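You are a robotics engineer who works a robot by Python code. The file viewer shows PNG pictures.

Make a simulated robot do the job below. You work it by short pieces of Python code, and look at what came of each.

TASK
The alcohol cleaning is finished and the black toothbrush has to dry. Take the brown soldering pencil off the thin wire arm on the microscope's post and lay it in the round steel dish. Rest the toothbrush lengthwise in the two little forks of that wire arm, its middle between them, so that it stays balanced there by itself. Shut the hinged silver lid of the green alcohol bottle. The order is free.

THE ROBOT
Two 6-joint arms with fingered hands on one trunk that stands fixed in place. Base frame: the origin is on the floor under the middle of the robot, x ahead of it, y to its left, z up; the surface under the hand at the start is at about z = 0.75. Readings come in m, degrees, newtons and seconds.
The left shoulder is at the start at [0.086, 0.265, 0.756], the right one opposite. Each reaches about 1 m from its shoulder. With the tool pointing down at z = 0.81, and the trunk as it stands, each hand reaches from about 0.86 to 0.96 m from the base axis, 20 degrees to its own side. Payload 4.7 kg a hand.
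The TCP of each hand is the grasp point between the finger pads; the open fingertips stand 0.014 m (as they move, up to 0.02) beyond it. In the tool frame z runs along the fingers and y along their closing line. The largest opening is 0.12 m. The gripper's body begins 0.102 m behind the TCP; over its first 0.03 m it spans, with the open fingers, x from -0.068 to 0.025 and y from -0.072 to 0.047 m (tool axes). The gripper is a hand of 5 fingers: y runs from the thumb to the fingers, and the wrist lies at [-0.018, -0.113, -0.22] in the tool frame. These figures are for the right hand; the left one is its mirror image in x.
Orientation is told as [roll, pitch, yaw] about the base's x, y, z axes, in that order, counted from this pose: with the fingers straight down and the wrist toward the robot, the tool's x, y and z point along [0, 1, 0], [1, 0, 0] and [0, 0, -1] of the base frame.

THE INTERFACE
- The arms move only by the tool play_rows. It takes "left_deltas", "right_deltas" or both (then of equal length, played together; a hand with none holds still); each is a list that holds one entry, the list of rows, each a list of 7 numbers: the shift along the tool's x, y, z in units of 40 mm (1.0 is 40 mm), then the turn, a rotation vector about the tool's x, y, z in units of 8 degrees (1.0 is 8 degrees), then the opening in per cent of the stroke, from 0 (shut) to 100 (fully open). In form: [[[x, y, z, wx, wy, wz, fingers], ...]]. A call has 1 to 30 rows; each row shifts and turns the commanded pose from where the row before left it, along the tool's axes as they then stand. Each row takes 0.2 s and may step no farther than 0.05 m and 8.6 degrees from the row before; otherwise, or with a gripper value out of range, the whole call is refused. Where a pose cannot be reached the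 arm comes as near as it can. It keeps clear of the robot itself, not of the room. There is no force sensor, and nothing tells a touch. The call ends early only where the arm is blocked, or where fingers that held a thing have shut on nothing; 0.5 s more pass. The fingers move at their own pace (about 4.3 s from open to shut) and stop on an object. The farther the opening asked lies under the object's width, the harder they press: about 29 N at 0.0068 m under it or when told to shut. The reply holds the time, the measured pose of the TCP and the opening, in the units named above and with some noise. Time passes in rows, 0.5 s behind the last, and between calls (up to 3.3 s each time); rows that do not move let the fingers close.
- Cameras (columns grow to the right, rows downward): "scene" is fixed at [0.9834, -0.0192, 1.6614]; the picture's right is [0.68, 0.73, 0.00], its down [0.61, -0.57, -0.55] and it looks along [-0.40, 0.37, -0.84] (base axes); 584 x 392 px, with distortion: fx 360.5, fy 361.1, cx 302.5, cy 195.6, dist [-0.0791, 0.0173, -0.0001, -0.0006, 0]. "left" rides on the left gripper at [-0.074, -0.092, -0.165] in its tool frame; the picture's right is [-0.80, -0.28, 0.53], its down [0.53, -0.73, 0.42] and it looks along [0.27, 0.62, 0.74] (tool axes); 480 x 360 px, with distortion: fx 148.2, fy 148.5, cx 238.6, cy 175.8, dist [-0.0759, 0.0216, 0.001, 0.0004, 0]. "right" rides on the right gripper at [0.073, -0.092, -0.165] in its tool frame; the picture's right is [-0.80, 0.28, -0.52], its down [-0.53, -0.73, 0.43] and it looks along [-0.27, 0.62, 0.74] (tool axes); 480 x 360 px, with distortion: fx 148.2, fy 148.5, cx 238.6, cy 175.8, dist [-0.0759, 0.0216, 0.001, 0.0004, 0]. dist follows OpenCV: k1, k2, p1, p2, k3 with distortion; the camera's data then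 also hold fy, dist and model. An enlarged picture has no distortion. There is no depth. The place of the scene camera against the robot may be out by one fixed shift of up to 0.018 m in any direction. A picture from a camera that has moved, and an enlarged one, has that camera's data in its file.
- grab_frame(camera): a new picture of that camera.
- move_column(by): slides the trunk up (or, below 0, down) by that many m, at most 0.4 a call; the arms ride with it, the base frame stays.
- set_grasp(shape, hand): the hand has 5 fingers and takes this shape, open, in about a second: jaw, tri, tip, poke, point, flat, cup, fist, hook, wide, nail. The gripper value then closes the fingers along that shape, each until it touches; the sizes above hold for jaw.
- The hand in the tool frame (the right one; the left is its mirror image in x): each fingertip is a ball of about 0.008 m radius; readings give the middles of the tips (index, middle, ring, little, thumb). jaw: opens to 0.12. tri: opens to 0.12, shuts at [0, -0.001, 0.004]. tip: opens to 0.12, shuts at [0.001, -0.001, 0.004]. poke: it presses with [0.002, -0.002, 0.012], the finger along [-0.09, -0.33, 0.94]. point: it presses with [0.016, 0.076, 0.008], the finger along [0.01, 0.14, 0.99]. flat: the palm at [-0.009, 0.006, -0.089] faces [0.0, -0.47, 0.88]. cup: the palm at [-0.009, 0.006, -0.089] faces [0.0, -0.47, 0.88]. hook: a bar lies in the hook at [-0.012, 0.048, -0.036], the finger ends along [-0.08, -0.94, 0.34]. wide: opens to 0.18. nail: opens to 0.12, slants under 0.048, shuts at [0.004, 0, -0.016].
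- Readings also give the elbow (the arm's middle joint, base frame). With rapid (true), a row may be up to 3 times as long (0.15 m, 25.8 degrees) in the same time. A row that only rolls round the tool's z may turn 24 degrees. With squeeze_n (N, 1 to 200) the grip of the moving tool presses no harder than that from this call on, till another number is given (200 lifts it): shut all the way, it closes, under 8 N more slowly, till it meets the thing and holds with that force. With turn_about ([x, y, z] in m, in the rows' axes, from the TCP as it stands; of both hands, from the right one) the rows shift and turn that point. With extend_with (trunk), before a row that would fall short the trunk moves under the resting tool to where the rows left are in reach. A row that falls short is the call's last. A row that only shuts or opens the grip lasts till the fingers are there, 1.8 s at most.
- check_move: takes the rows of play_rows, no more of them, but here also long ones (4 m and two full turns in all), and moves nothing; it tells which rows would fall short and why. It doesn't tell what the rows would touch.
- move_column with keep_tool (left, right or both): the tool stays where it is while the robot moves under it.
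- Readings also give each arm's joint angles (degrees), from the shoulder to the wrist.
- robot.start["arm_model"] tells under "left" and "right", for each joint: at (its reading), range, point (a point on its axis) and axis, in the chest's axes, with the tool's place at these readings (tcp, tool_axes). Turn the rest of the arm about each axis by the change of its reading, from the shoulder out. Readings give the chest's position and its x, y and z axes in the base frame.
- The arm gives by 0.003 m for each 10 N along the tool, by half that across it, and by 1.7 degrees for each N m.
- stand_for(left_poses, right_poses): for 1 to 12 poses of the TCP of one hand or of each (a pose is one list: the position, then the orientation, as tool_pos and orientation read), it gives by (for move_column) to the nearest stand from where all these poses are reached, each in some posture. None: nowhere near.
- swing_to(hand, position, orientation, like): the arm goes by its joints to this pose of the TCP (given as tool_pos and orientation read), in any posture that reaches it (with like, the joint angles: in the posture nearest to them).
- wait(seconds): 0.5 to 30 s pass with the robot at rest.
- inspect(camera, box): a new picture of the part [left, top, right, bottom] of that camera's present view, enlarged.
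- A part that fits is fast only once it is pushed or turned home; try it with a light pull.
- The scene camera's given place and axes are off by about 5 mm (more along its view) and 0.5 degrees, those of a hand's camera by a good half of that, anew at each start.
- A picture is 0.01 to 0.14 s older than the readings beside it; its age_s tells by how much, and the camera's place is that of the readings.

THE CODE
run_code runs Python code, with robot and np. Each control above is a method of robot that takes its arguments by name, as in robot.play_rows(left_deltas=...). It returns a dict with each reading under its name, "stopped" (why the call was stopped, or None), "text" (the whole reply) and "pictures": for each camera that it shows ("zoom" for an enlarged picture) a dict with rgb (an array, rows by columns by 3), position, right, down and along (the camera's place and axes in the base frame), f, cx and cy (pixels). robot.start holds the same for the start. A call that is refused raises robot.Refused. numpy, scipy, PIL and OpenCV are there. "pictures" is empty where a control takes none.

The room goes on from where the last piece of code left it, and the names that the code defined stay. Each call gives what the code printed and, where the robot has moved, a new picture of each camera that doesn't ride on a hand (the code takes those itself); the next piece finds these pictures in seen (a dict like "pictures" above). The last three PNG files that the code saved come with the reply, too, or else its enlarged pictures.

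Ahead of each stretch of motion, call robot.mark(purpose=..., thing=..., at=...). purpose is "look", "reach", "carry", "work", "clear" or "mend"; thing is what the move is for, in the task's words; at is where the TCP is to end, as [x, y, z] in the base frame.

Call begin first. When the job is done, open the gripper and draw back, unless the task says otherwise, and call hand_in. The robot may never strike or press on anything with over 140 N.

Request:
begin()

```text
The code runs in /workdir/runs/start0.
time_s: 0.0
left_tool_pos: [0.2693, 0.4798, 1.0616]
left_orientation: [-0.1, 0.1, 0.0]
left_gripper_width: 0.1195
left_shape: jaw
left_fingertips: [[-0.0067, 0.0677, 0.0044], [0.0139, 0.0675, 0.0046], [0.0331, 0.0681, -0.0004], [0.0512, 0.067, -0.0214], [-0.0004, -0.0694, 0.0034]]
left_joint angles: [46.1, 141.4, 0.0, 91.1, 138.0, -96.7, 13.1]
left_elbow: [-0.0635, 0.5457, 1.0438]
right_tool_pos: [0.7083, -0.0128, 1.0614]
right_orientation: [-0.2, 0.1, 0.0]
right_gripper_width: 0.1194
right_shape: jaw
right_fingertips: [[0.0071, 0.0674, 0.0033], [-0.0125, 0.0682, 0.0053], [-0.033, 0.069, 0.0002], [-0.0516, 0.0669, -0.0221], [0.0007, -0.0688, 0.0037]]
right_joint angles: [124.2, 12.1, 0.0, 30.0, 14.5, -113.9, 21.8]
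right_elbow: [0.4251, -0.1435, 1.0262]
trunk travel left (down, up): [-0.226, 0.714]
chest position: [0.0016, 0.0012, 0.749]
chest axes: [[1.0, 0.0, -0.0027], [0.0, 1.0, -0.0021], [0.0027, 0.0021, 1.0]]
at 0 s; pictures: scene
```

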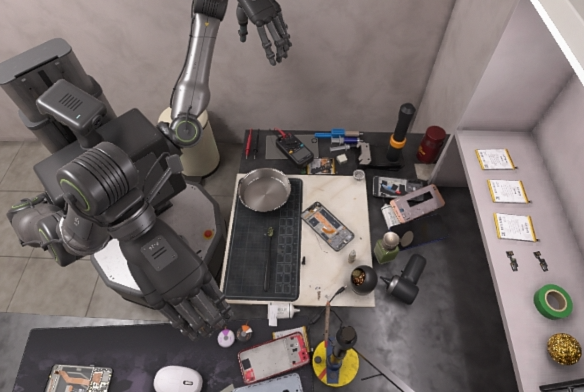

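```python
from PIL import Image
import json
print({k:v for k,v in robot.start.items() if k not in ('pictures','text')})
def sv(p,name,s=1):
    im=Image.fromarray(np.asarray(p['rgb']).astype(np.uint8))
    if s!=1: im=im.resize((int(im.width*s),int(im.height*s)),Image.LANCZOS)
    im.save(name)
S0=robot.start['pictures']['scene']
print({k:v for k,v in S0.items() if k!='rgb'})
r=robot.inspect(camera='scene',box=[200,130,480,392]); Z0=r['pictures']['zoom']; sv(Z0,'a.png')
print({k:v for k,v in Z0.items() if k!='rgb'},Z0['rgb'].shape)
r=robot.grab_frame(camera='right'); R0=r['pictures']['right']; sv(R0,'b.png',2)
r=robot.grab_frame(camera='left'); L0=r['pictures']['left']; sv(L0,'c.png',2)
```

```text
{'stopped': None, 'time_s': 0.0, 'left_tool_pos': [0.2693, 0.4798, 1.0616], 'left_orientation': [-0.1, 0.1, 0.0], 'left_gripper_width': 0.1195, 'left_shape': 'jaw', 'left_fingertips': [[-0.0067, 0.0677, 0.0044], [0.0139, 0.0675, 0.0046], [0.0331, 0.0681, -0.0004], [0.0512, 0.067, -0.0214], [-0.0004, -0.0694, 0.0034]], 'left_joint angles': [46.1, 141.4, 0.0, 91.1, 138.0, -96.7, 13.1], 'left_elbow': [-0.0635, 0.5457, 1.0438], 'right_tool_pos': [0.7083, -0.0128, 1.0614], 'right_orientation': [-0.2, 0.1, 0.0], 'right_gripper_width': 0.1194, 'right_shape': 'jaw', 'right_fingertips': [[0.0071, 0.0674, 0.0033], [-0.0125, 0.0682, 0.0053], [-0.033, 0.069, 0.0002], [-0.0516, 0.0669, -0.0221], [0.0007, -0.0688, 0.0037]], 'right_joint angles': [124.2, 12.1, 0.0, 30.0, 14.5, -113.9, 21.8], 'right_elbow': [0.4251, -0.1435, 1.0262], 'trunk travel left (down, up)': [-0.226, 0.714], 'chest position': [0.0016, 0.0012, 0.749], 'chest axes': [[1.0, 0.0, -0.0027], [0.0, 1.0, -0.0021], [0.0027, 0.0021, 1.0]], 'arm_model': {'left': {'at': [46.06, 141.39, 0.0, 91.06, 137.99, -96.7, 13.07], 'range':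 [[-66.0, 170.0], [-23.0, 147.0], [0.0, 0.0], [2.0, 144.0], [-164.0, 164.0], [-115.0, 115.0], [-172.0, 172.0]], 'point': [[0.0679, 0.1897, 0.0009], [0.084, 0.2632, 0.0076], [0.0319, 0.3495, 0.0867], [-0.0671, 0.5439, 0.2936], [-0.0069, 0.5419, 0.3847], [0.1482, 0.4917, 0.535], [0.1815, 0.4918, 0.4912]], 'axis': [[0.0008, -0.9547, -0.2975], [0.6921, -0.2142, 0.6893], [0.0, 0.0, 0.0], [0.5966, 0.7074, -0.3791], [-0.6994, 0.2266, -0.6778], [-0.1798, -0.9737, -0.1399], [-0.6054, -0.0026, 0.7959]], 'slides': [False, False, False, False, False, False, False], 'tcp': [0.2626, 0.4745, 0.3151], 'tool_axes': [[-0.0001, 1.0, 0.0032], [1.0, 0.0001, 0.0045], [0.0045, 0.0032, -1.0]]}, 'right': {'at': [124.19, 12.09, 0.0, 30.03, 14.53, -113.94, 21.84], 'range': [[-66.0, 170.0], [-23.0, 147.0], [0.0, 0.0], [2.0, 144.0], [-164.0, 164.0], [-115.0, 115.0], [-172.0, 172.0]], 'point': [[0.0679, -0.1928, 0.0001], [0.0863, -0.2582, 0.0333], [0.1917, -0.2262, 0.0988], [0.4192, -0.1439, 0.2772], [0.4932, -0.1114, 0.3507], [0.5885, -0.0366, 0.5364], [0.6218, -0.0365, 0.4926]], 'axis': [[-0.0008, -0.956, 0.2935], [0.5641, -0.2428, -0.7892], [0.0, 0.0, 0.0], [0.0726, -0.9375, 0.3403], [0.4298, 0.3373, 0.8375], [0.2962, -0.9289, 0.2222], [0.6052, 0.0026, -0.796]], 'slides': [False, False, False, False, False, False, False], 'tcp': [0.7029, -0.0181, 0.3167], 'tool_axes': [[-0.0001, 1.0, 0.0032], [1.0, 0.0001, 0.0043], [0.0043, 0.0032, -1.0]]}}}
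{'position': array([ 0.9834, -0.0192,  1.6614]), 'right': array([0.682 , 0.7313, 0.    ]), 'down': array([ 0.612 , -0.5707, -0.5474]), 'along': array([-0.4004,  0.3734, -0.8368]), 'f': 360.5, 'cx': 302.5, 'cy': 195.6, 'fy': 361.1, 'dist': array([-0.0791,  0.0173, -0.0001, -0.0006,  0.    ]), 'model': 'radial', 'age_s': 0.128}
{'position': array([ 0.9834, -0.0192,  1.6614]), 'right': array([0.682 , 0.7313, 0.    ]), 'down': array([ 0.612 , -0.5707, -0.5474]), 'along': array([-0.4004,  0.3734, -0.8368]), 'f': 519.8, 'cx': 234.3, 'cy': 96.4, 'age_s': 0.128} (391, 584, 3)
at 0 s; pictures: a.png, b.png, c.png
```

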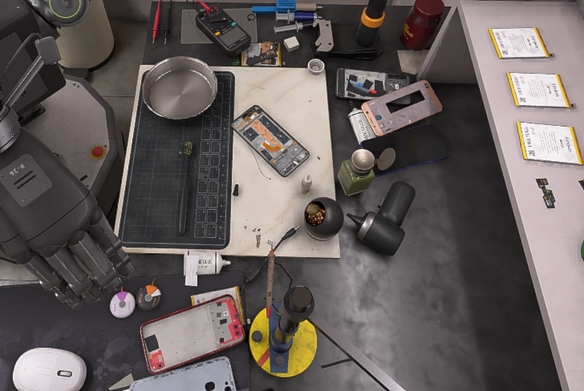

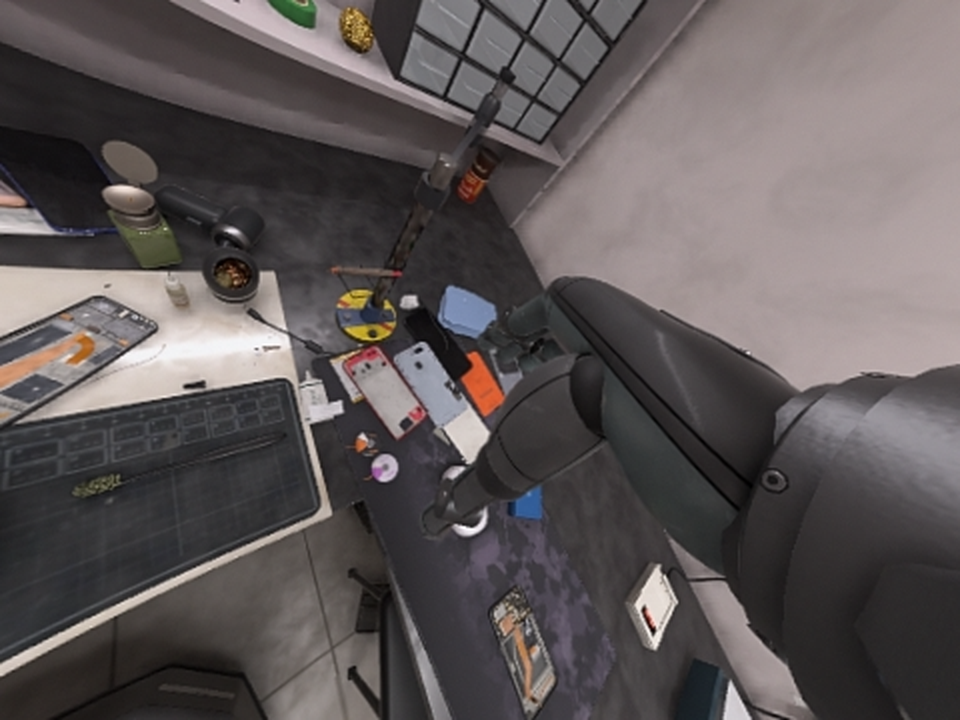

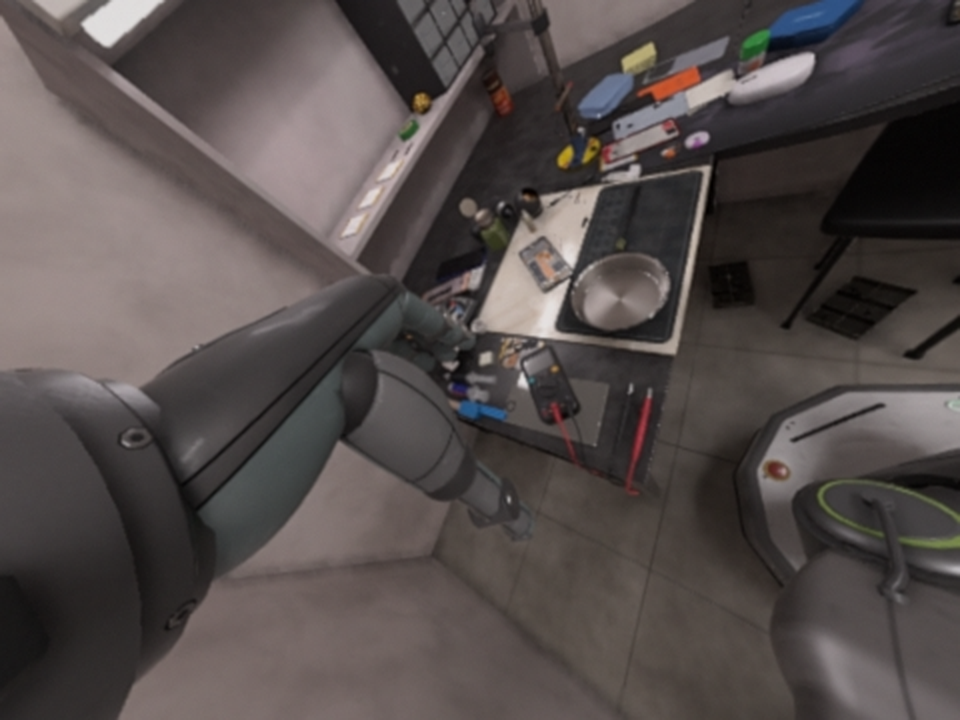

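```python
def insp(cam,box,name=None,s=1):
    p=robot.inspect(camera=cam,box=box)['pictures']['zoom']
    if name: sv(p,name,s)
    return p
Zs_p=insp('scene',[285,290,390,392],'a.png',2)
Zr_p=insp('right',[150,110,230,170],'b.png',2)
Zl_p=insp('left',[250,20,330,90],'c.png',2)
for p in (Zs_p,Zr_p,Zl_p): print({k:v for k,v in p.items() if k!='rgb'},p['rgb'].shape)
```

```text
{'position': array([ 0.9834, -0.0192,  1.6614]), 'right': array([0.682 , 0.7313, 0.    ]), 'down': array([ 0.612 , -0.5707, -0.5474]), 'along': array([-0.4004,  0.3734, -0.8368]), 'f': 1319.9, 'cx': 159.7, 'cy': -347.0, 'age_s': 0.128} (391, 584, 3)
{'position': array([0.6173, 0.06  , 1.2271]), 'right': array([ 0.2804, -0.8029,  0.5261]), 'down': array([-0.7334, -0.5328, -0.4223]), 'along': array([ 0.6193, -0.2674, -0.7382]), 'f': 847.6, 'cx': 528.4, 'cy': 391.3, 'age_s': 0.13} (358, 480, 3)
{'position': array([0.1769, 0.4066, 1.2273]), 'right': array([-0.2793, -0.8048, -0.5238]), 'down': array([-0.7321,  0.5314, -0.4262]), 'along': array([ 0.6213,  0.2645, -0.7376]), 'f': 669.9, 'cx': -7.8, 'cy': 755.6, 'age_s': 0.115} (358, 480, 3)
at 0 s; pictures: a.png, b.png, c.png
```

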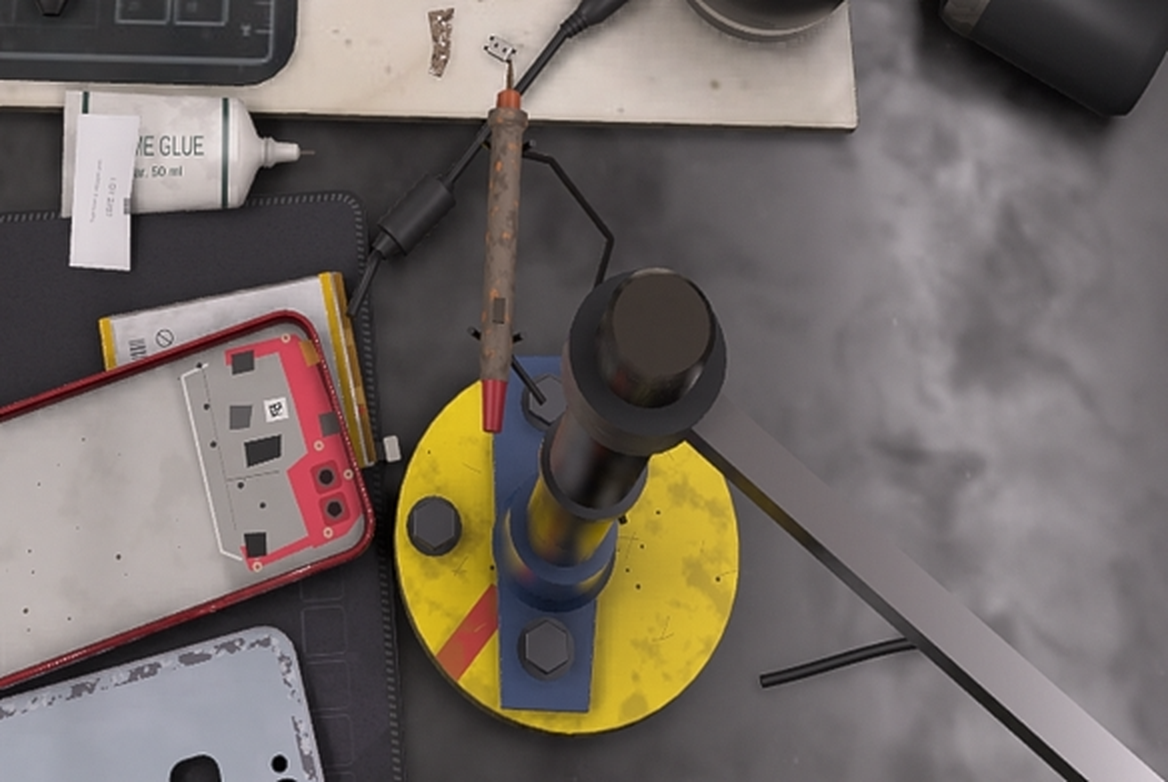

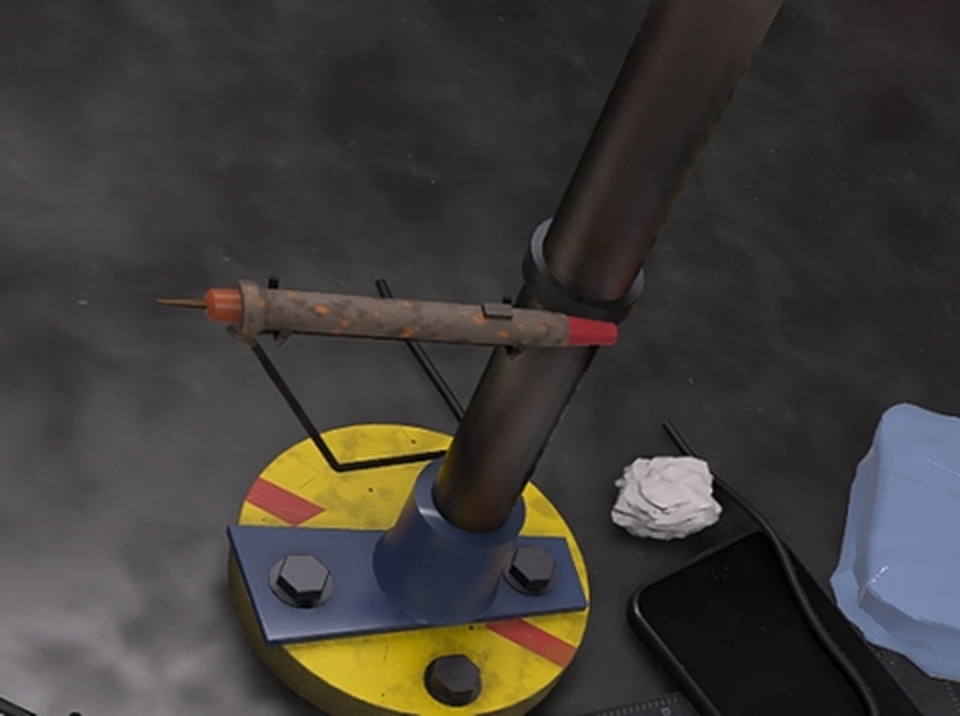

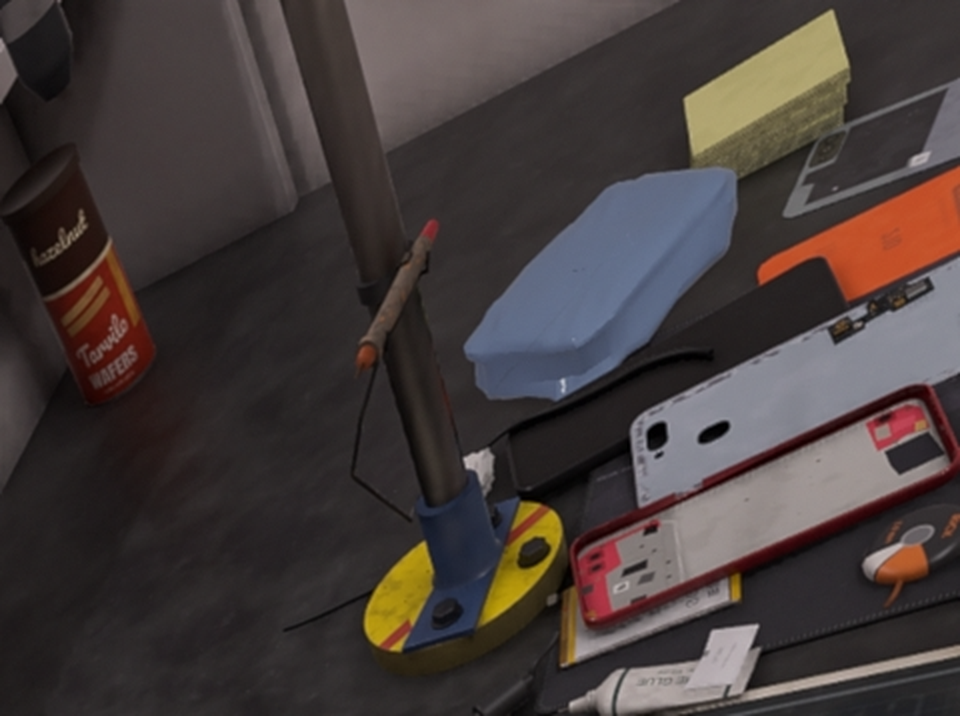

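```python
Zs_t=insp('scene',[225,215,315,300],'a.png',2)
Zr_t=insp('right',[25,195,155,275],'b.png',2)
Zl_t=insp('left',[275,85,355,175],'c.png',2)
```

```text
at 0 s; pictures: a.png, b.png, c.png
```

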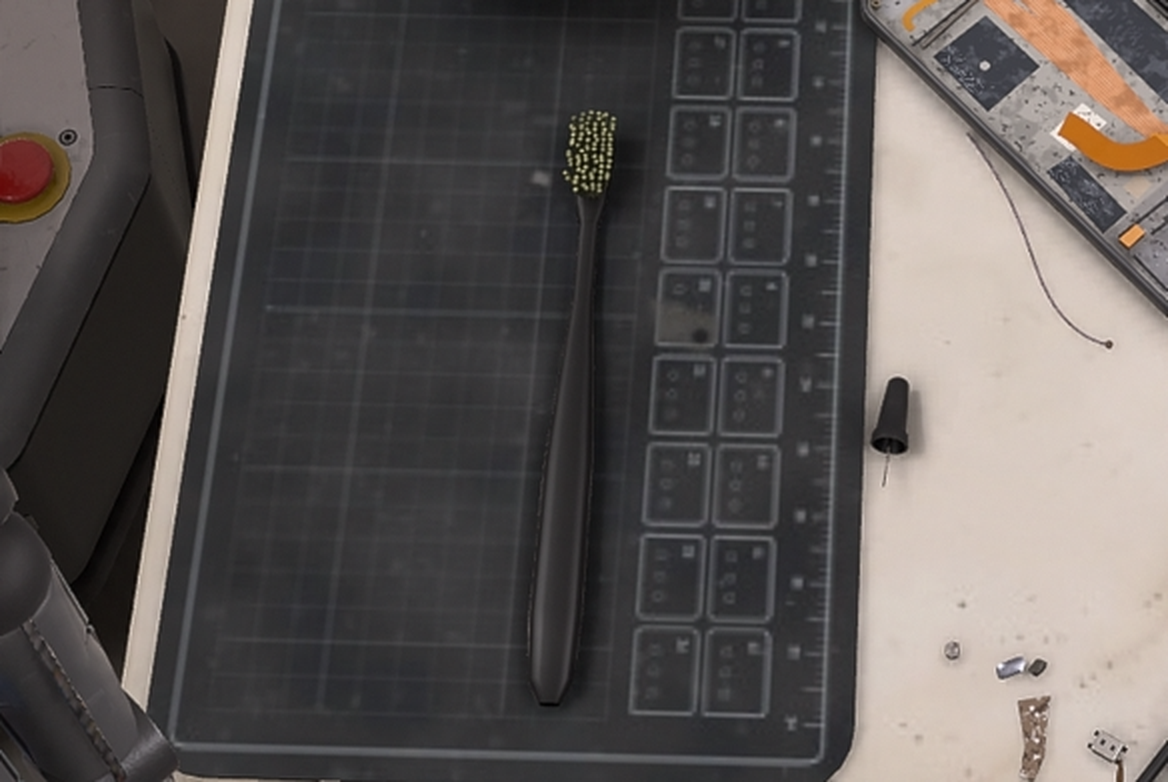

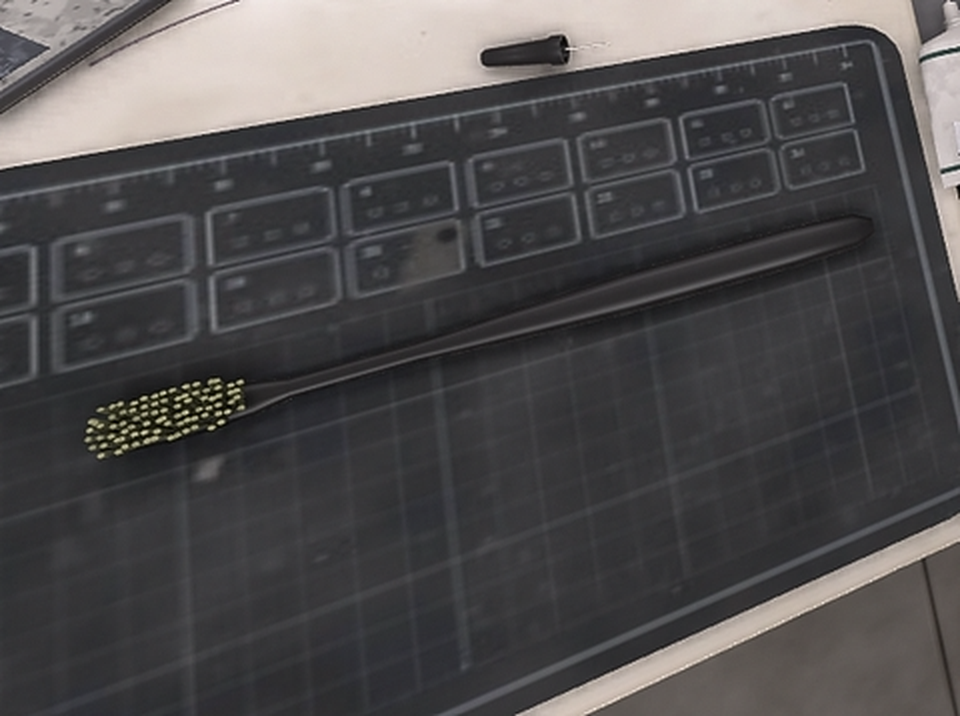

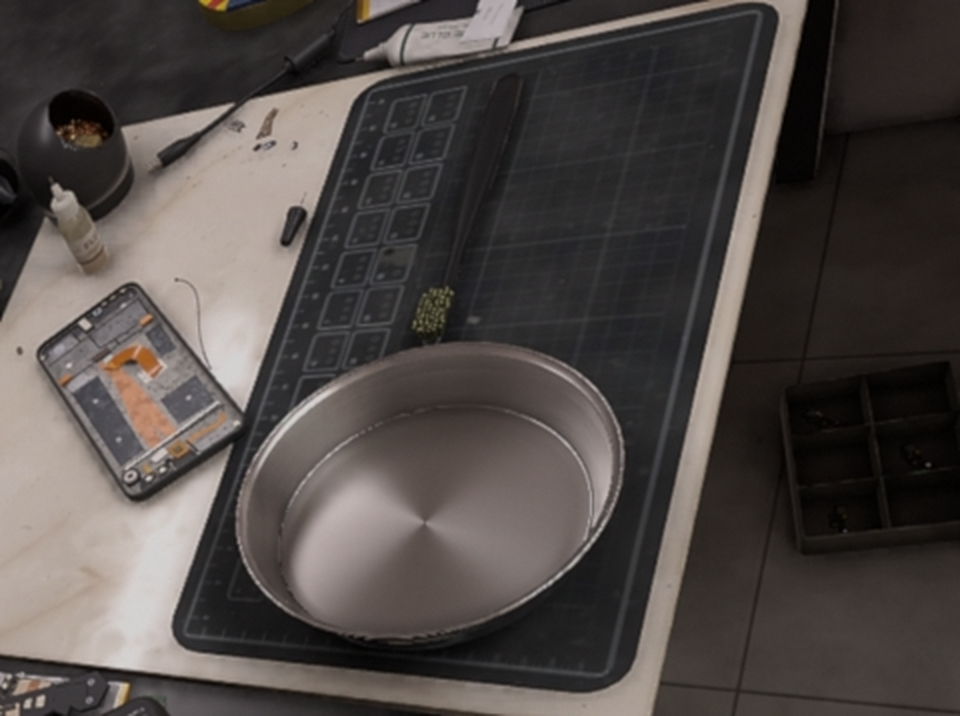

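```python
Zs_b=insp('scene',[360,220,430,275],'a.png',2)
Zr_b=insp('right',[35,62,115,142],'b.png',2)
Zl_b=insp('left',[220,90,275,132],'c.png',2)
```

```text
at 0 s; pictures: a.png, b.png, c.png
```

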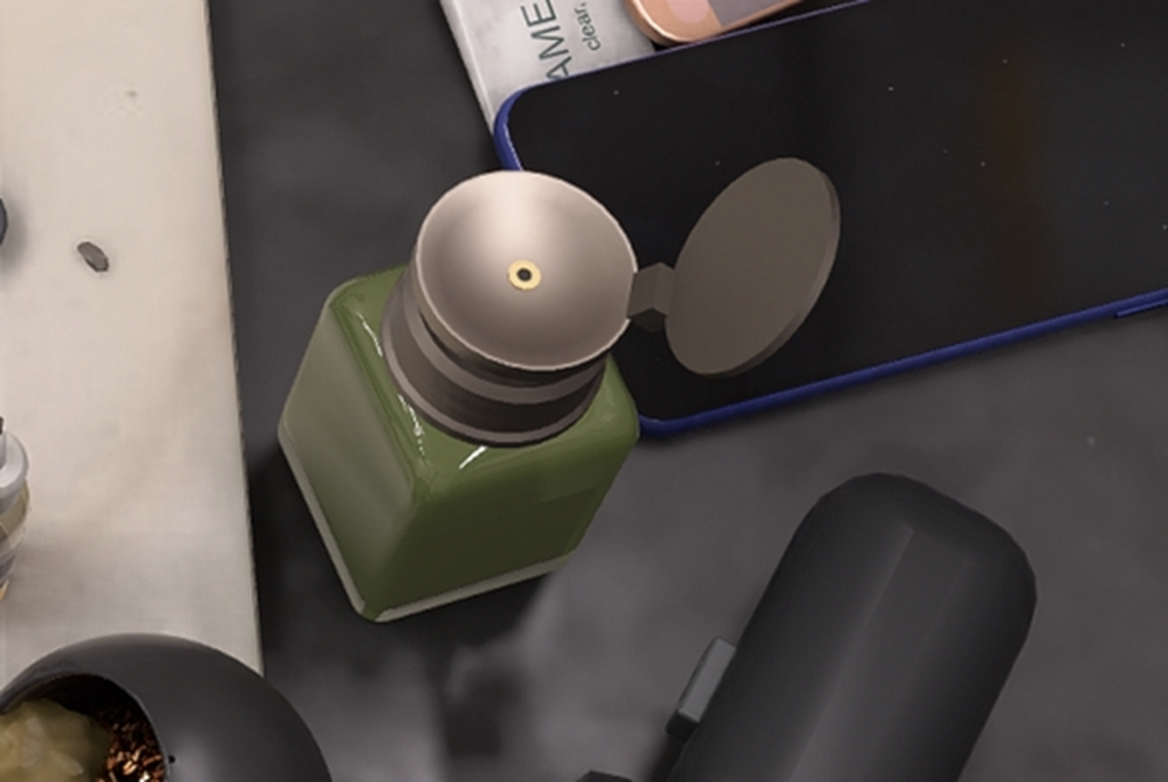

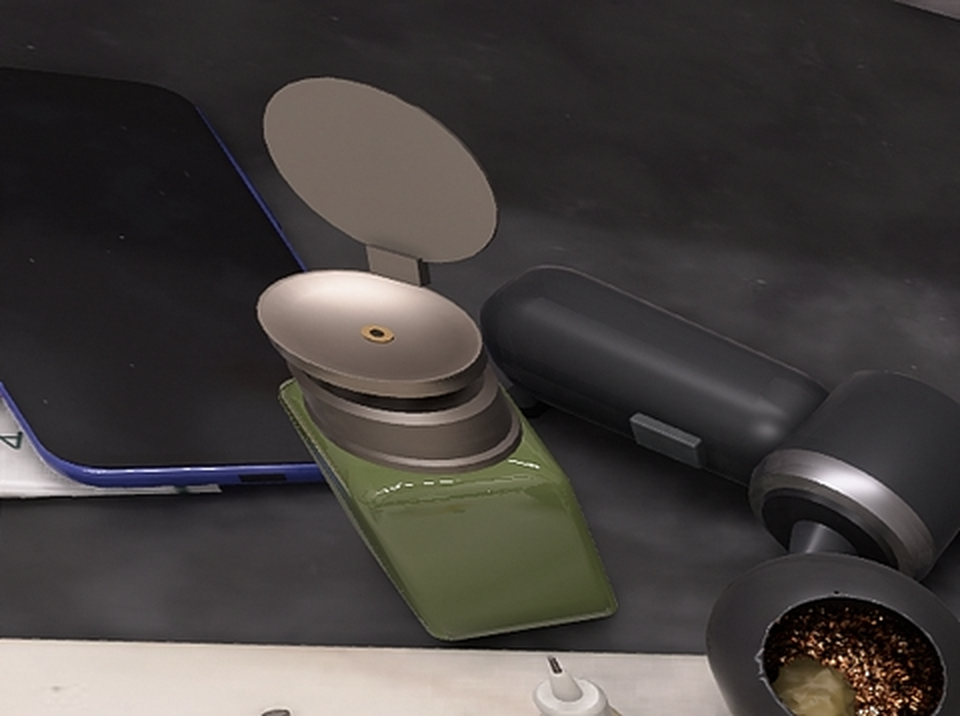

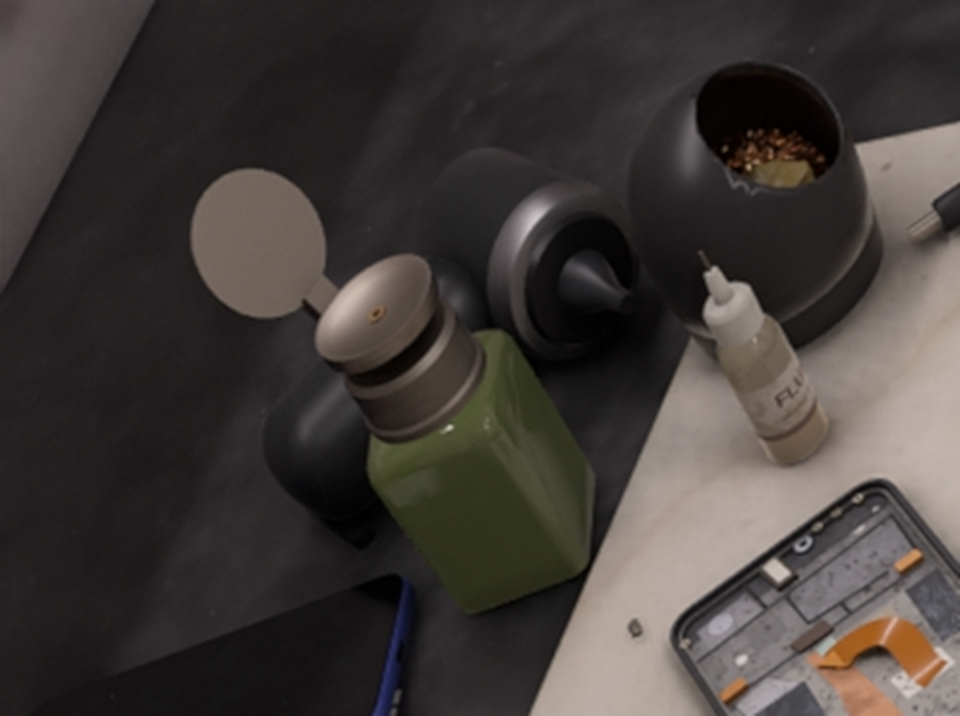

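```python
from scipy.spatial.transform import Rotation as Rot
from scipy.optimize import least_squares
np.set_printoptions(precision=4,suppress=True,linewidth=160)
for p in (Zs_p,Zs_t,Zs_b,Z0,S0): p['cam']='scene'
for p in (Zr_p,Zr_t,Zr_b,R0): p['cam']='right'
for p in (Zl_p,Zl_t,Zl_b,L0): p['cam']='left'
def insp(cam,box,name=None,s=2):
    p=robot.inspect(camera=cam,box=box)['pictures']['zoom']; p['cam']=cam
    if name: sv(p,name,s)
    return p
CORR={'scene':np.zeros(6),'right':np.zeros(6),'left':np.zeros(6)}
def campose(p,corr=None):
    c=(corr or CORR)[p['cam']]
    M=np.array([p['right'],p['down'],p['along']],float).T
    U,_,Vt=np.linalg.svd(M); M=U@Vt
    return np.array(p['position'])+M@c[:3], M@Rot.from_rotvec(c[3:]).as_matrix()
def proj(p,X,corr=None,s=2):
    o,M=campose(p,corr); v=(np.asarray(X)-o)@M
    x=v[...,0]/v[...,2]; y=v[...,1]/v[...,2]
    if 'dist' in p:
        k1,k2,p1,p2,k3=p['dist']; r2=x*x+y*y; d=1+k1*r2+k2*r2*r2
        x,y=x*d+2*p1*x*y+p2*(r2+2*x*x), y*d+p1*(r2+2*y*y)+2*p2*x*y
    u=np.stack([p['f']*x+p['cx'],p.get('fy',p['f'])*y+p['cy']],-1)
    return (u+0.5)*s-0.5
def ray(p,uv,corr=None,s=2):
    o,M=campose(p,corr); u=(np.array(uv,float)+0.5)/s-0.5
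    x=(u[0]-p['cx'])/p['f']; y=(u[1]-p['cy'])/p.get('fy',p['f'])
    if 'dist' in p:
        import cv2
        x,y=cv2.undistortPoints(np.array([[[x,y]]]),np.eye(3),np.array(p['dist'],float))[0,0]
    d=M@np.array([x,y,1]); return o,d/np.linalg.norm(d)
def tri(obs,corr=None,verbose=False):
    A=np.zeros((3,3));b=np.zeros(3)
    for p,uv in obs:
        o,d=ray(p,uv,corr); P=np.eye(3)-np.outer(d,d); A+=P; b+=P@o
    X=np.linalg.solve(A,b)
    if verbose:
        res=[]
        for p,uv in obs:
            o,d=ray(p,uv,corr); res.append(np.linalg.norm(np.cross(X-o,d))*1000)
        return X,np.array(res)
    return X
def onz(p,uv,z):
    o,d=ray(p,uv); return o+d*(z-o[2])/d[2]
PTS={
'pump':[(Zs_b,(524,274)),(Zr_b,(376.5,333)),(Zl_b,(376,315))],
'ptip':[(Zs_p,(511,56)),(Zr_p,(158,301))],
'pend':[(Zs_p,(492,431)),(Zr_p,(617,334)),(Zl_p,(433,222))],
'chip':[(Zs_b,(93,257)),(Zl_b,(635,628))],
'ttail':[(Zs_t,(549,703)),(Zr_t,(872,228)),(Zl_t,(510,75))],
'bolt1':[(Zr_p,(302,573)),(Zl_p,(445,609))],
'bolt2':[(Zs_p,(434,524)),(Zr_p,(455,679)),(Zl_p,(534,548))],
'bolt3':[(Zs_p,(546,648)),(Zr_p,(533,565))],
'ncap':[(Zs_t,(898,379)),(Zr_t,(482,57)),(Zl_t,(285,243))],
'dot':[(Zs_t,(701,335)),(Zr_t,(447,235)),(Zl_t,(390,252))],
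'spot':[(Zs_t,(541,178)),(Zr_t,(208,469)),(Zl_t,(473,320))],
'ant':[(Zs_t,(1108,344)),(Zl_t,(177,279))],
'flux':[(Zr_b,(552,657)),(Zl_b,(702,252))],
}
for k,o in PTS.items(): print(k,*tri(o,verbose=True))
def bundle(PTS):
    names=list(PTS); X0=np.array([tri(PTS[k]) for k in names])
    cams=['scene','right','left']
    sig={'scene':np.array([.011]*3+[np.radians(.5)]*3),'right':np.array([.002]*3+[np.radians(.25)]*3),'left':np.array([.002]*3+[np.radians(.25)]*3)}
    def f(v):
        corr={c:v[6*i:6*i+6] for i,c in enumerate(cams)}; X=v[18:].reshape(-1,3); r=[]
        for k,x in zip(names,X):
            for p,uv in PTS[k]: r+=list((proj(p,x,corr)-uv)/2.0)
        for c in cams: r+=list(corr[c]/sig[c])
        return np.array(r)
    s=least_squares(f,np.r_[np.concatenate([CORR[c] for c in cams]),X0.ravel()],loss='soft_l1',x_scale=0.01)
    return {c:s.x[6*i:6*i+6] for i,c in enumerate(cams)}
CORR=bundle(PTS); print(CORR)
for k,o in PTS.items(): print(k,*tri(o,verbose=True))
```

```text
pump [0.8419 0.4103 0.8438] [7.9299 7.22   2.357 ]
ptip [0.8515 0.1727 0.9187] [5.7751 5.7751]
pend [0.9161 0.0977 0.924 ] [5.9041 5.7727 1.9904]
chip [0.7655 0.3997 0.7614] [4.0432 4.0432]
ttail [0.7028 0.109  0.7619] [5.5343 6.3256 0.9728]
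bolt1 [0.9081 0.139  0.773 ] [2.3367 2.3367]
bolt2 [0.9086 0.0908 0.7688] [6.5101 5.7394 1.6802]
bolt3 [0.9581 0.0922 0.7683] [5.4658 5.4658]
ncap [0.6993 0.2452 0.7612] [6.7569 6.642  0.7051]
dot [0.6484 0.2127 0.7589] [6.6695 6.6698 0.3756]
spot [0.5766 0.2118 0.7593] [6.0896 6.6613 0.768 ]
ant [0.7321 0.302  0.7612] [3.4657 3.4657]
flux [0.7936 0.3253 0.8239] [3.1586 3.1586]
{'scene': array([-0.0045,  0.0059,  0.0044, -0.0059,  0.0009,  0.0039]), 'right': array([-0.    , -0.0021, -0.0004,  0.0004,  0.0008,  0.0032]), 'left': array([ 0.0014,  0.0005, -0.0002, -0.004 ,  0.0011,  0.001 ])}
pump [0.8452 0.4085 0.8386] [0.0309 0.0308 0.0498]
ptip [0.8542 0.1683 0.9186] [0.0385 0.0385]
pend [0.9198 0.0945 0.9194] [0.0285 0.2046 0.2268]
chip [0.7695 0.3959 0.7504] [0.0675 0.0675]
ttail [0.7057 0.106  0.754 ] [0.2901 1.0113 0.8366]
bolt1 [0.9128 0.1392 0.7669] [0.6713 0.6713]
bolt2 [0.9128 0.0874 0.7619] [0.3712 0.1494 0.4037]
bolt3 [0.961  0.0878 0.7675] [0.2714 0.2714]
ncap [0.7023 0.2432 0.754 ] [0.0946 0.1365 0.0679]
dot [0.651  0.2106 0.7513] [0.3048 0.2009 0.128 ]
spot [0.5787 0.2098 0.7516] [0.2235 0.1261 0.345 ]
ant [0.7359 0.2973 0.7507] [0.0519 0.0519]
flux [0.7962 0.3269 0.8202] [0.1211 0.1211]
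at 0 s; pictures: none, as the robot has not moved
```

```python
Zs_f=insp('scene',[305,295,355,350],'a.png',2)
Zr_f=insp('right',[162,120,206,153],'b.png',2)
Zl_f=insp('left',[262,36,302,66],'c.png',2)
```

```text
at 0 s; pictures: a.png, b.png, c.png
```

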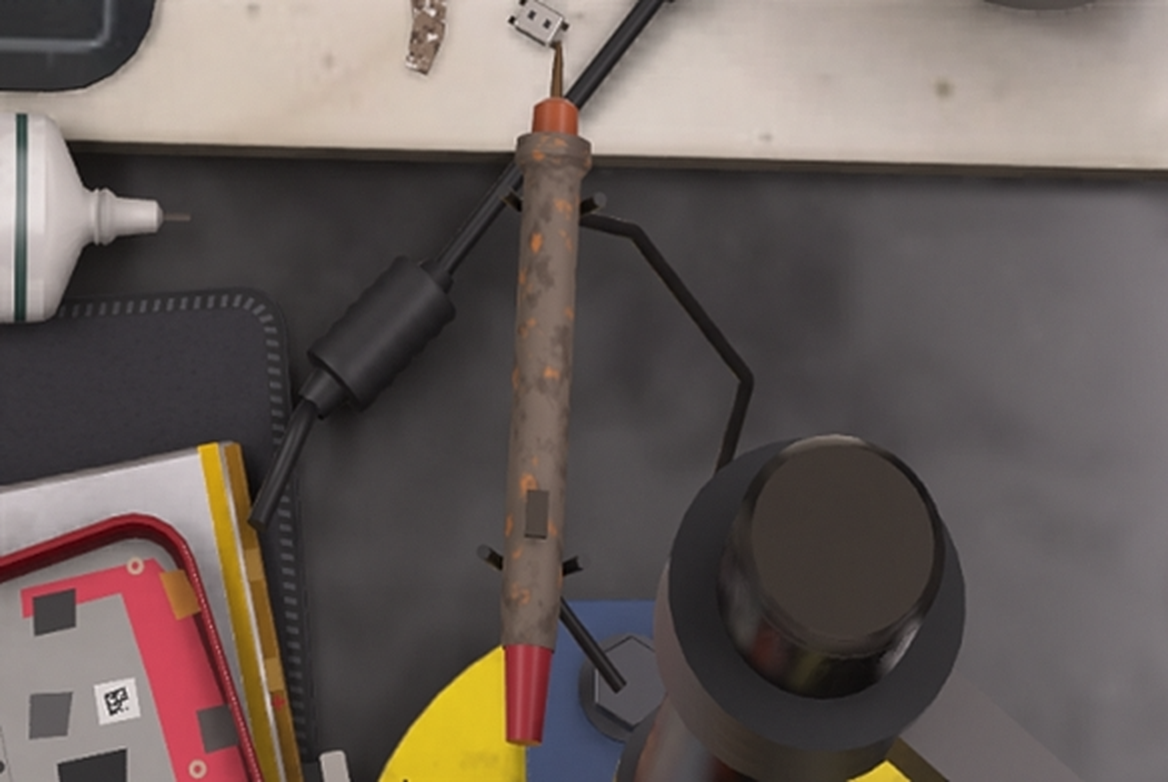

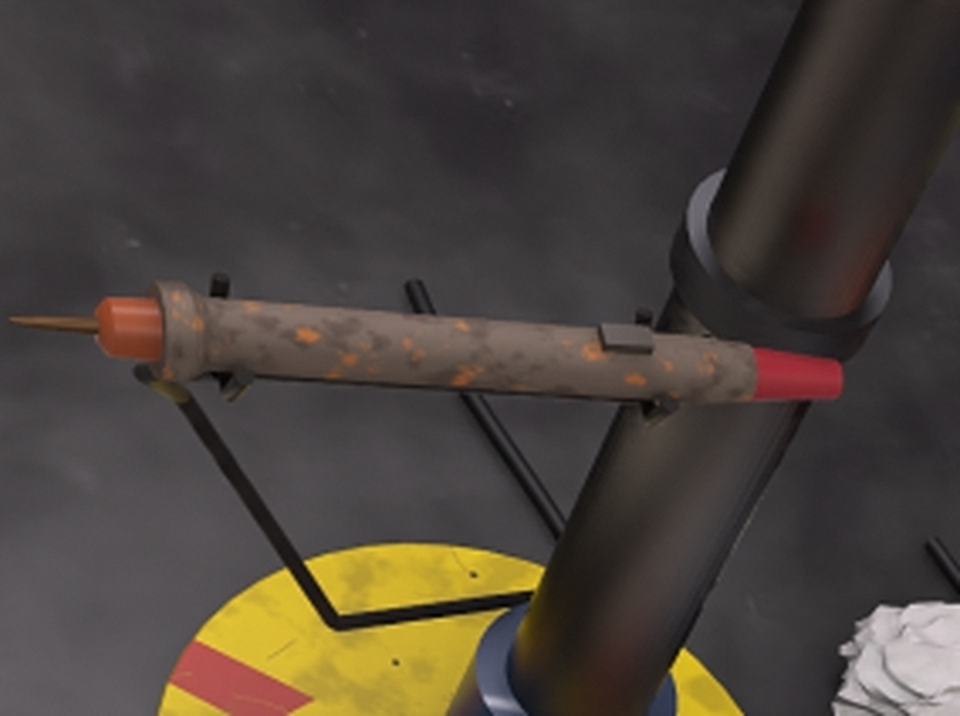

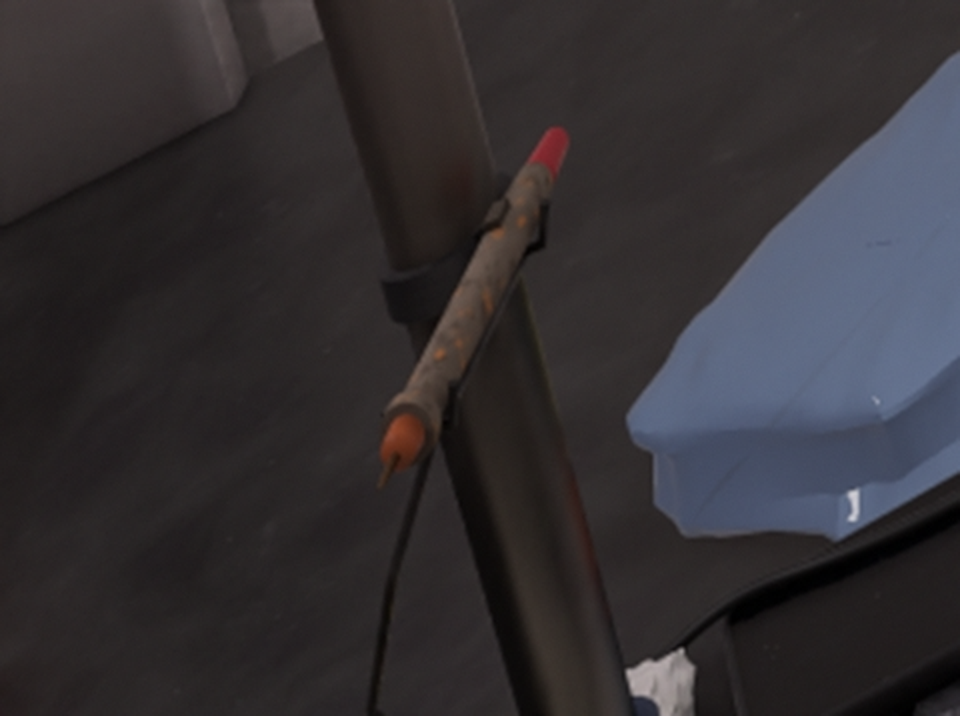

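```python
Zs_m=insp('scene',[280,230,584,392],'a.png',2)
Zr_m=insp('right',[150,10,320,180],'b.png',2)
Zl_m=insp('left',[180,0,320,100],'c.png',2)
```

```text
at 0 s; pictures: a.png, b.png, c.png
```

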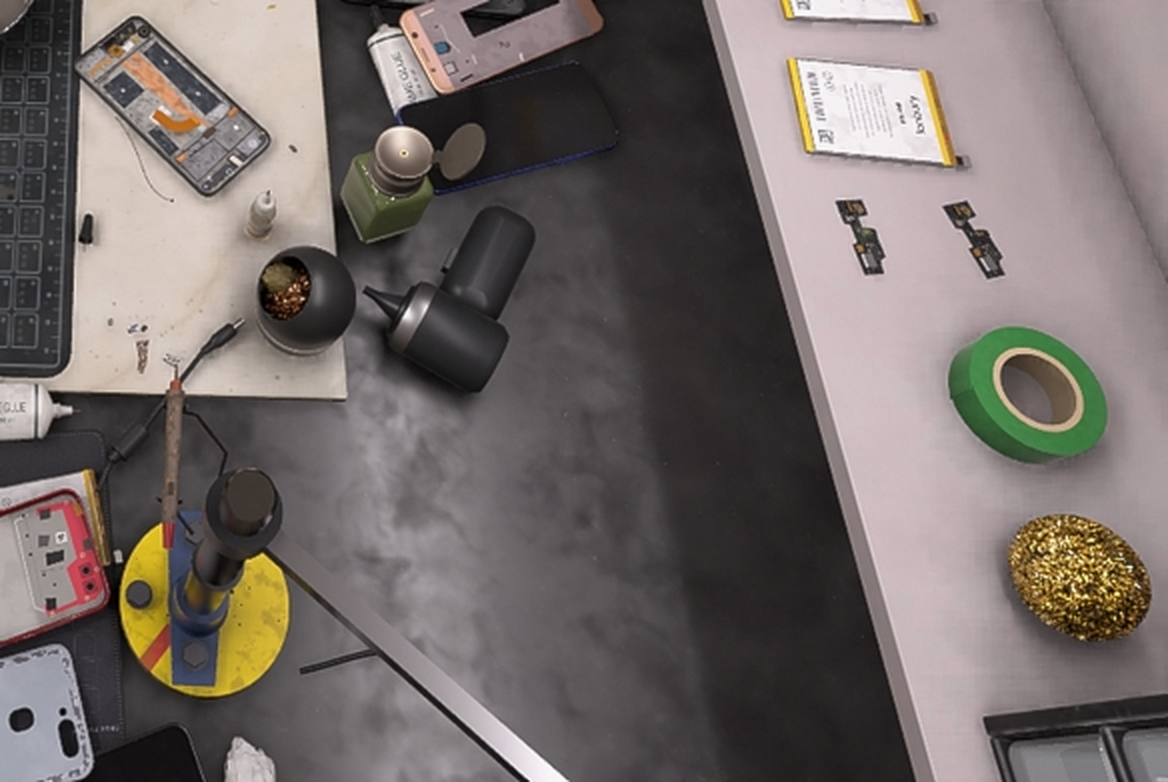

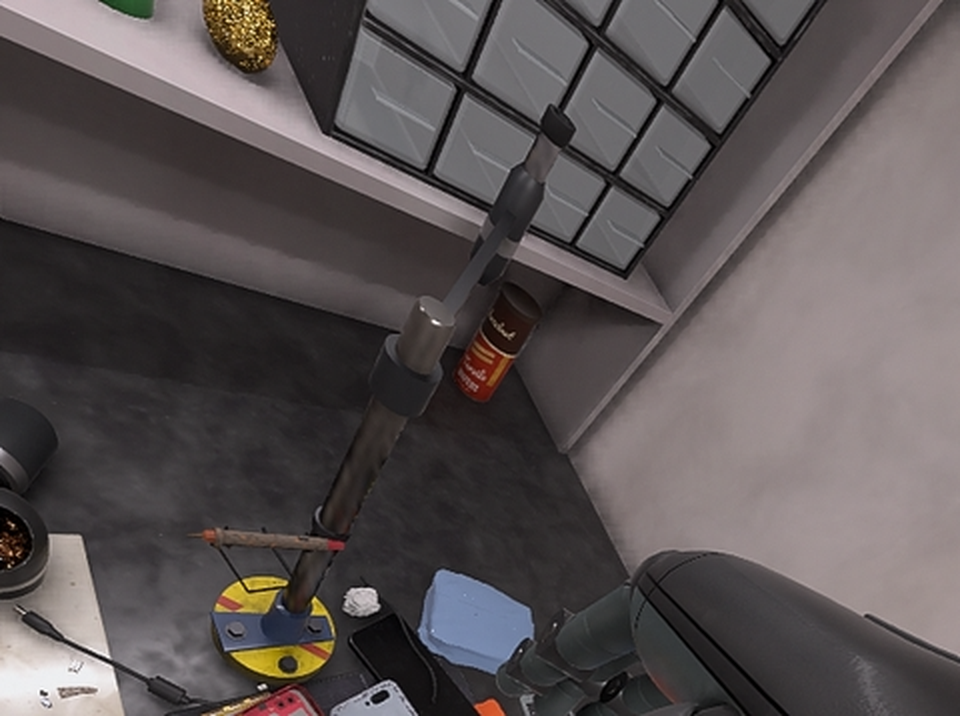

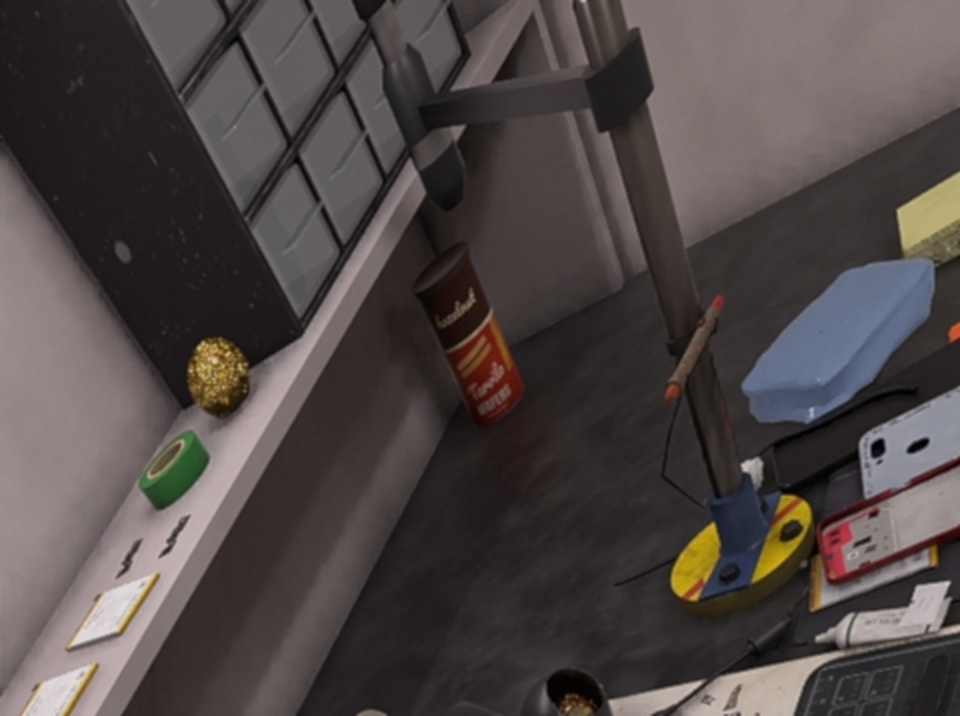

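```python
M={
'f1_far':[(Zs_f,(599,200)),(Zr_f,(219,277))],
'f1_near':[(Zs_f,(506,197)),(Zr_f,(232,392))],
'f2_far':[(Zs_f,(576,563)),(Zr_f,(644,313))],
'f2_near':[(Zs_f,(483,552)),(Zr_f,(657,410))],
'ptip':[(Zs_f,(557,43)),(Zr_f,(11,321)),(Zl_f,(380,487))],
'pend':[(Zs_f,(524,742)),(Zr_f,(841,380)),(Zl_f,(558,134))],
'pred':[(Zs_f,(529,648)),(Zr_f,(754,374)),(Zl_f,(540,168))],
'button':[(Zs_f,(537,513)),(Zr_f,(625,333))],
'posttop':[(Zs_f,(842,540)),(Zr_m,(436,310))],
'w1':[(Zs_f,(747,379)),(Zr_f,(338,623))],
'w2':[(Zs_f,(634,231)),(Zr_f,(143,373))],
'w3':[(Zs_f,(619,686)),(Zr_f,(413,284))],
'thead':[(Zs_t,(592,112)),(Zr_t,(86,436)),(Zl_t,(428,336))],
'theadb':[(Zs_t,(586,193)),(Zr_t,(243,396)),(Zl_t,(438,289))],
'lidtab':[(Zs_b,(669,292)),(Zr_b,(394,252)),(Zl_b,(315,287))],
}
G={}
for k,o in M.items():
    G[k],e=tri(o,verbose=True); print(k,G[k],e)
print(np.linalg.norm(G['ptip']-G['pend']))
Zs_d=insp('scene',[228,160,303,220],'a.png',2)
Zs_a=insp('scene',[200,90,480,240],'b.png',2)
```

```text
f1_far [0.8753 0.1555 0.9193] [0.4703 0.4703]
f1_near [0.8651 0.1468 0.9153] [0.4713 0.4713]
f2_far [0.9085 0.1171 0.9199] [0.7228 0.7228]
f2_near [0.8982 0.109  0.9174] [0.6436 0.6436]
ptip [0.8546 0.1678 0.9182] [0.5209 0.5009 0.3112]
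pend [0.9199 0.0944 0.9187] [0.2161 0.1181 0.1022]
pred [0.9115 0.1031 0.9195] [0.6561 0.2884 0.5594]
button [0.9004 0.1169 0.9236] [0.4309 0.4309]
posttop [0.9426 0.111  1.0763] [1.2482 1.2482]
w1 [0.8996 0.1528 0.8451] [16.9128 16.9128]
w2 [0.8783 0.1624 0.8921] [0.1665 0.1665]
w3 [0.9198 0.132  0.8856] [16.3691 16.3691]
thead [0.5774 0.233  0.7625] [0.6428 0.7675 0.263 ]
theadb [0.5972 0.2137 0.7638] [0.575  0.6515 1.1099]
lidtab [0.8657 0.4195 0.8465] [0.7821 0.6129 0.9432]
0.09828749653427321
at 0 s; pictures: a.png, b.png
```

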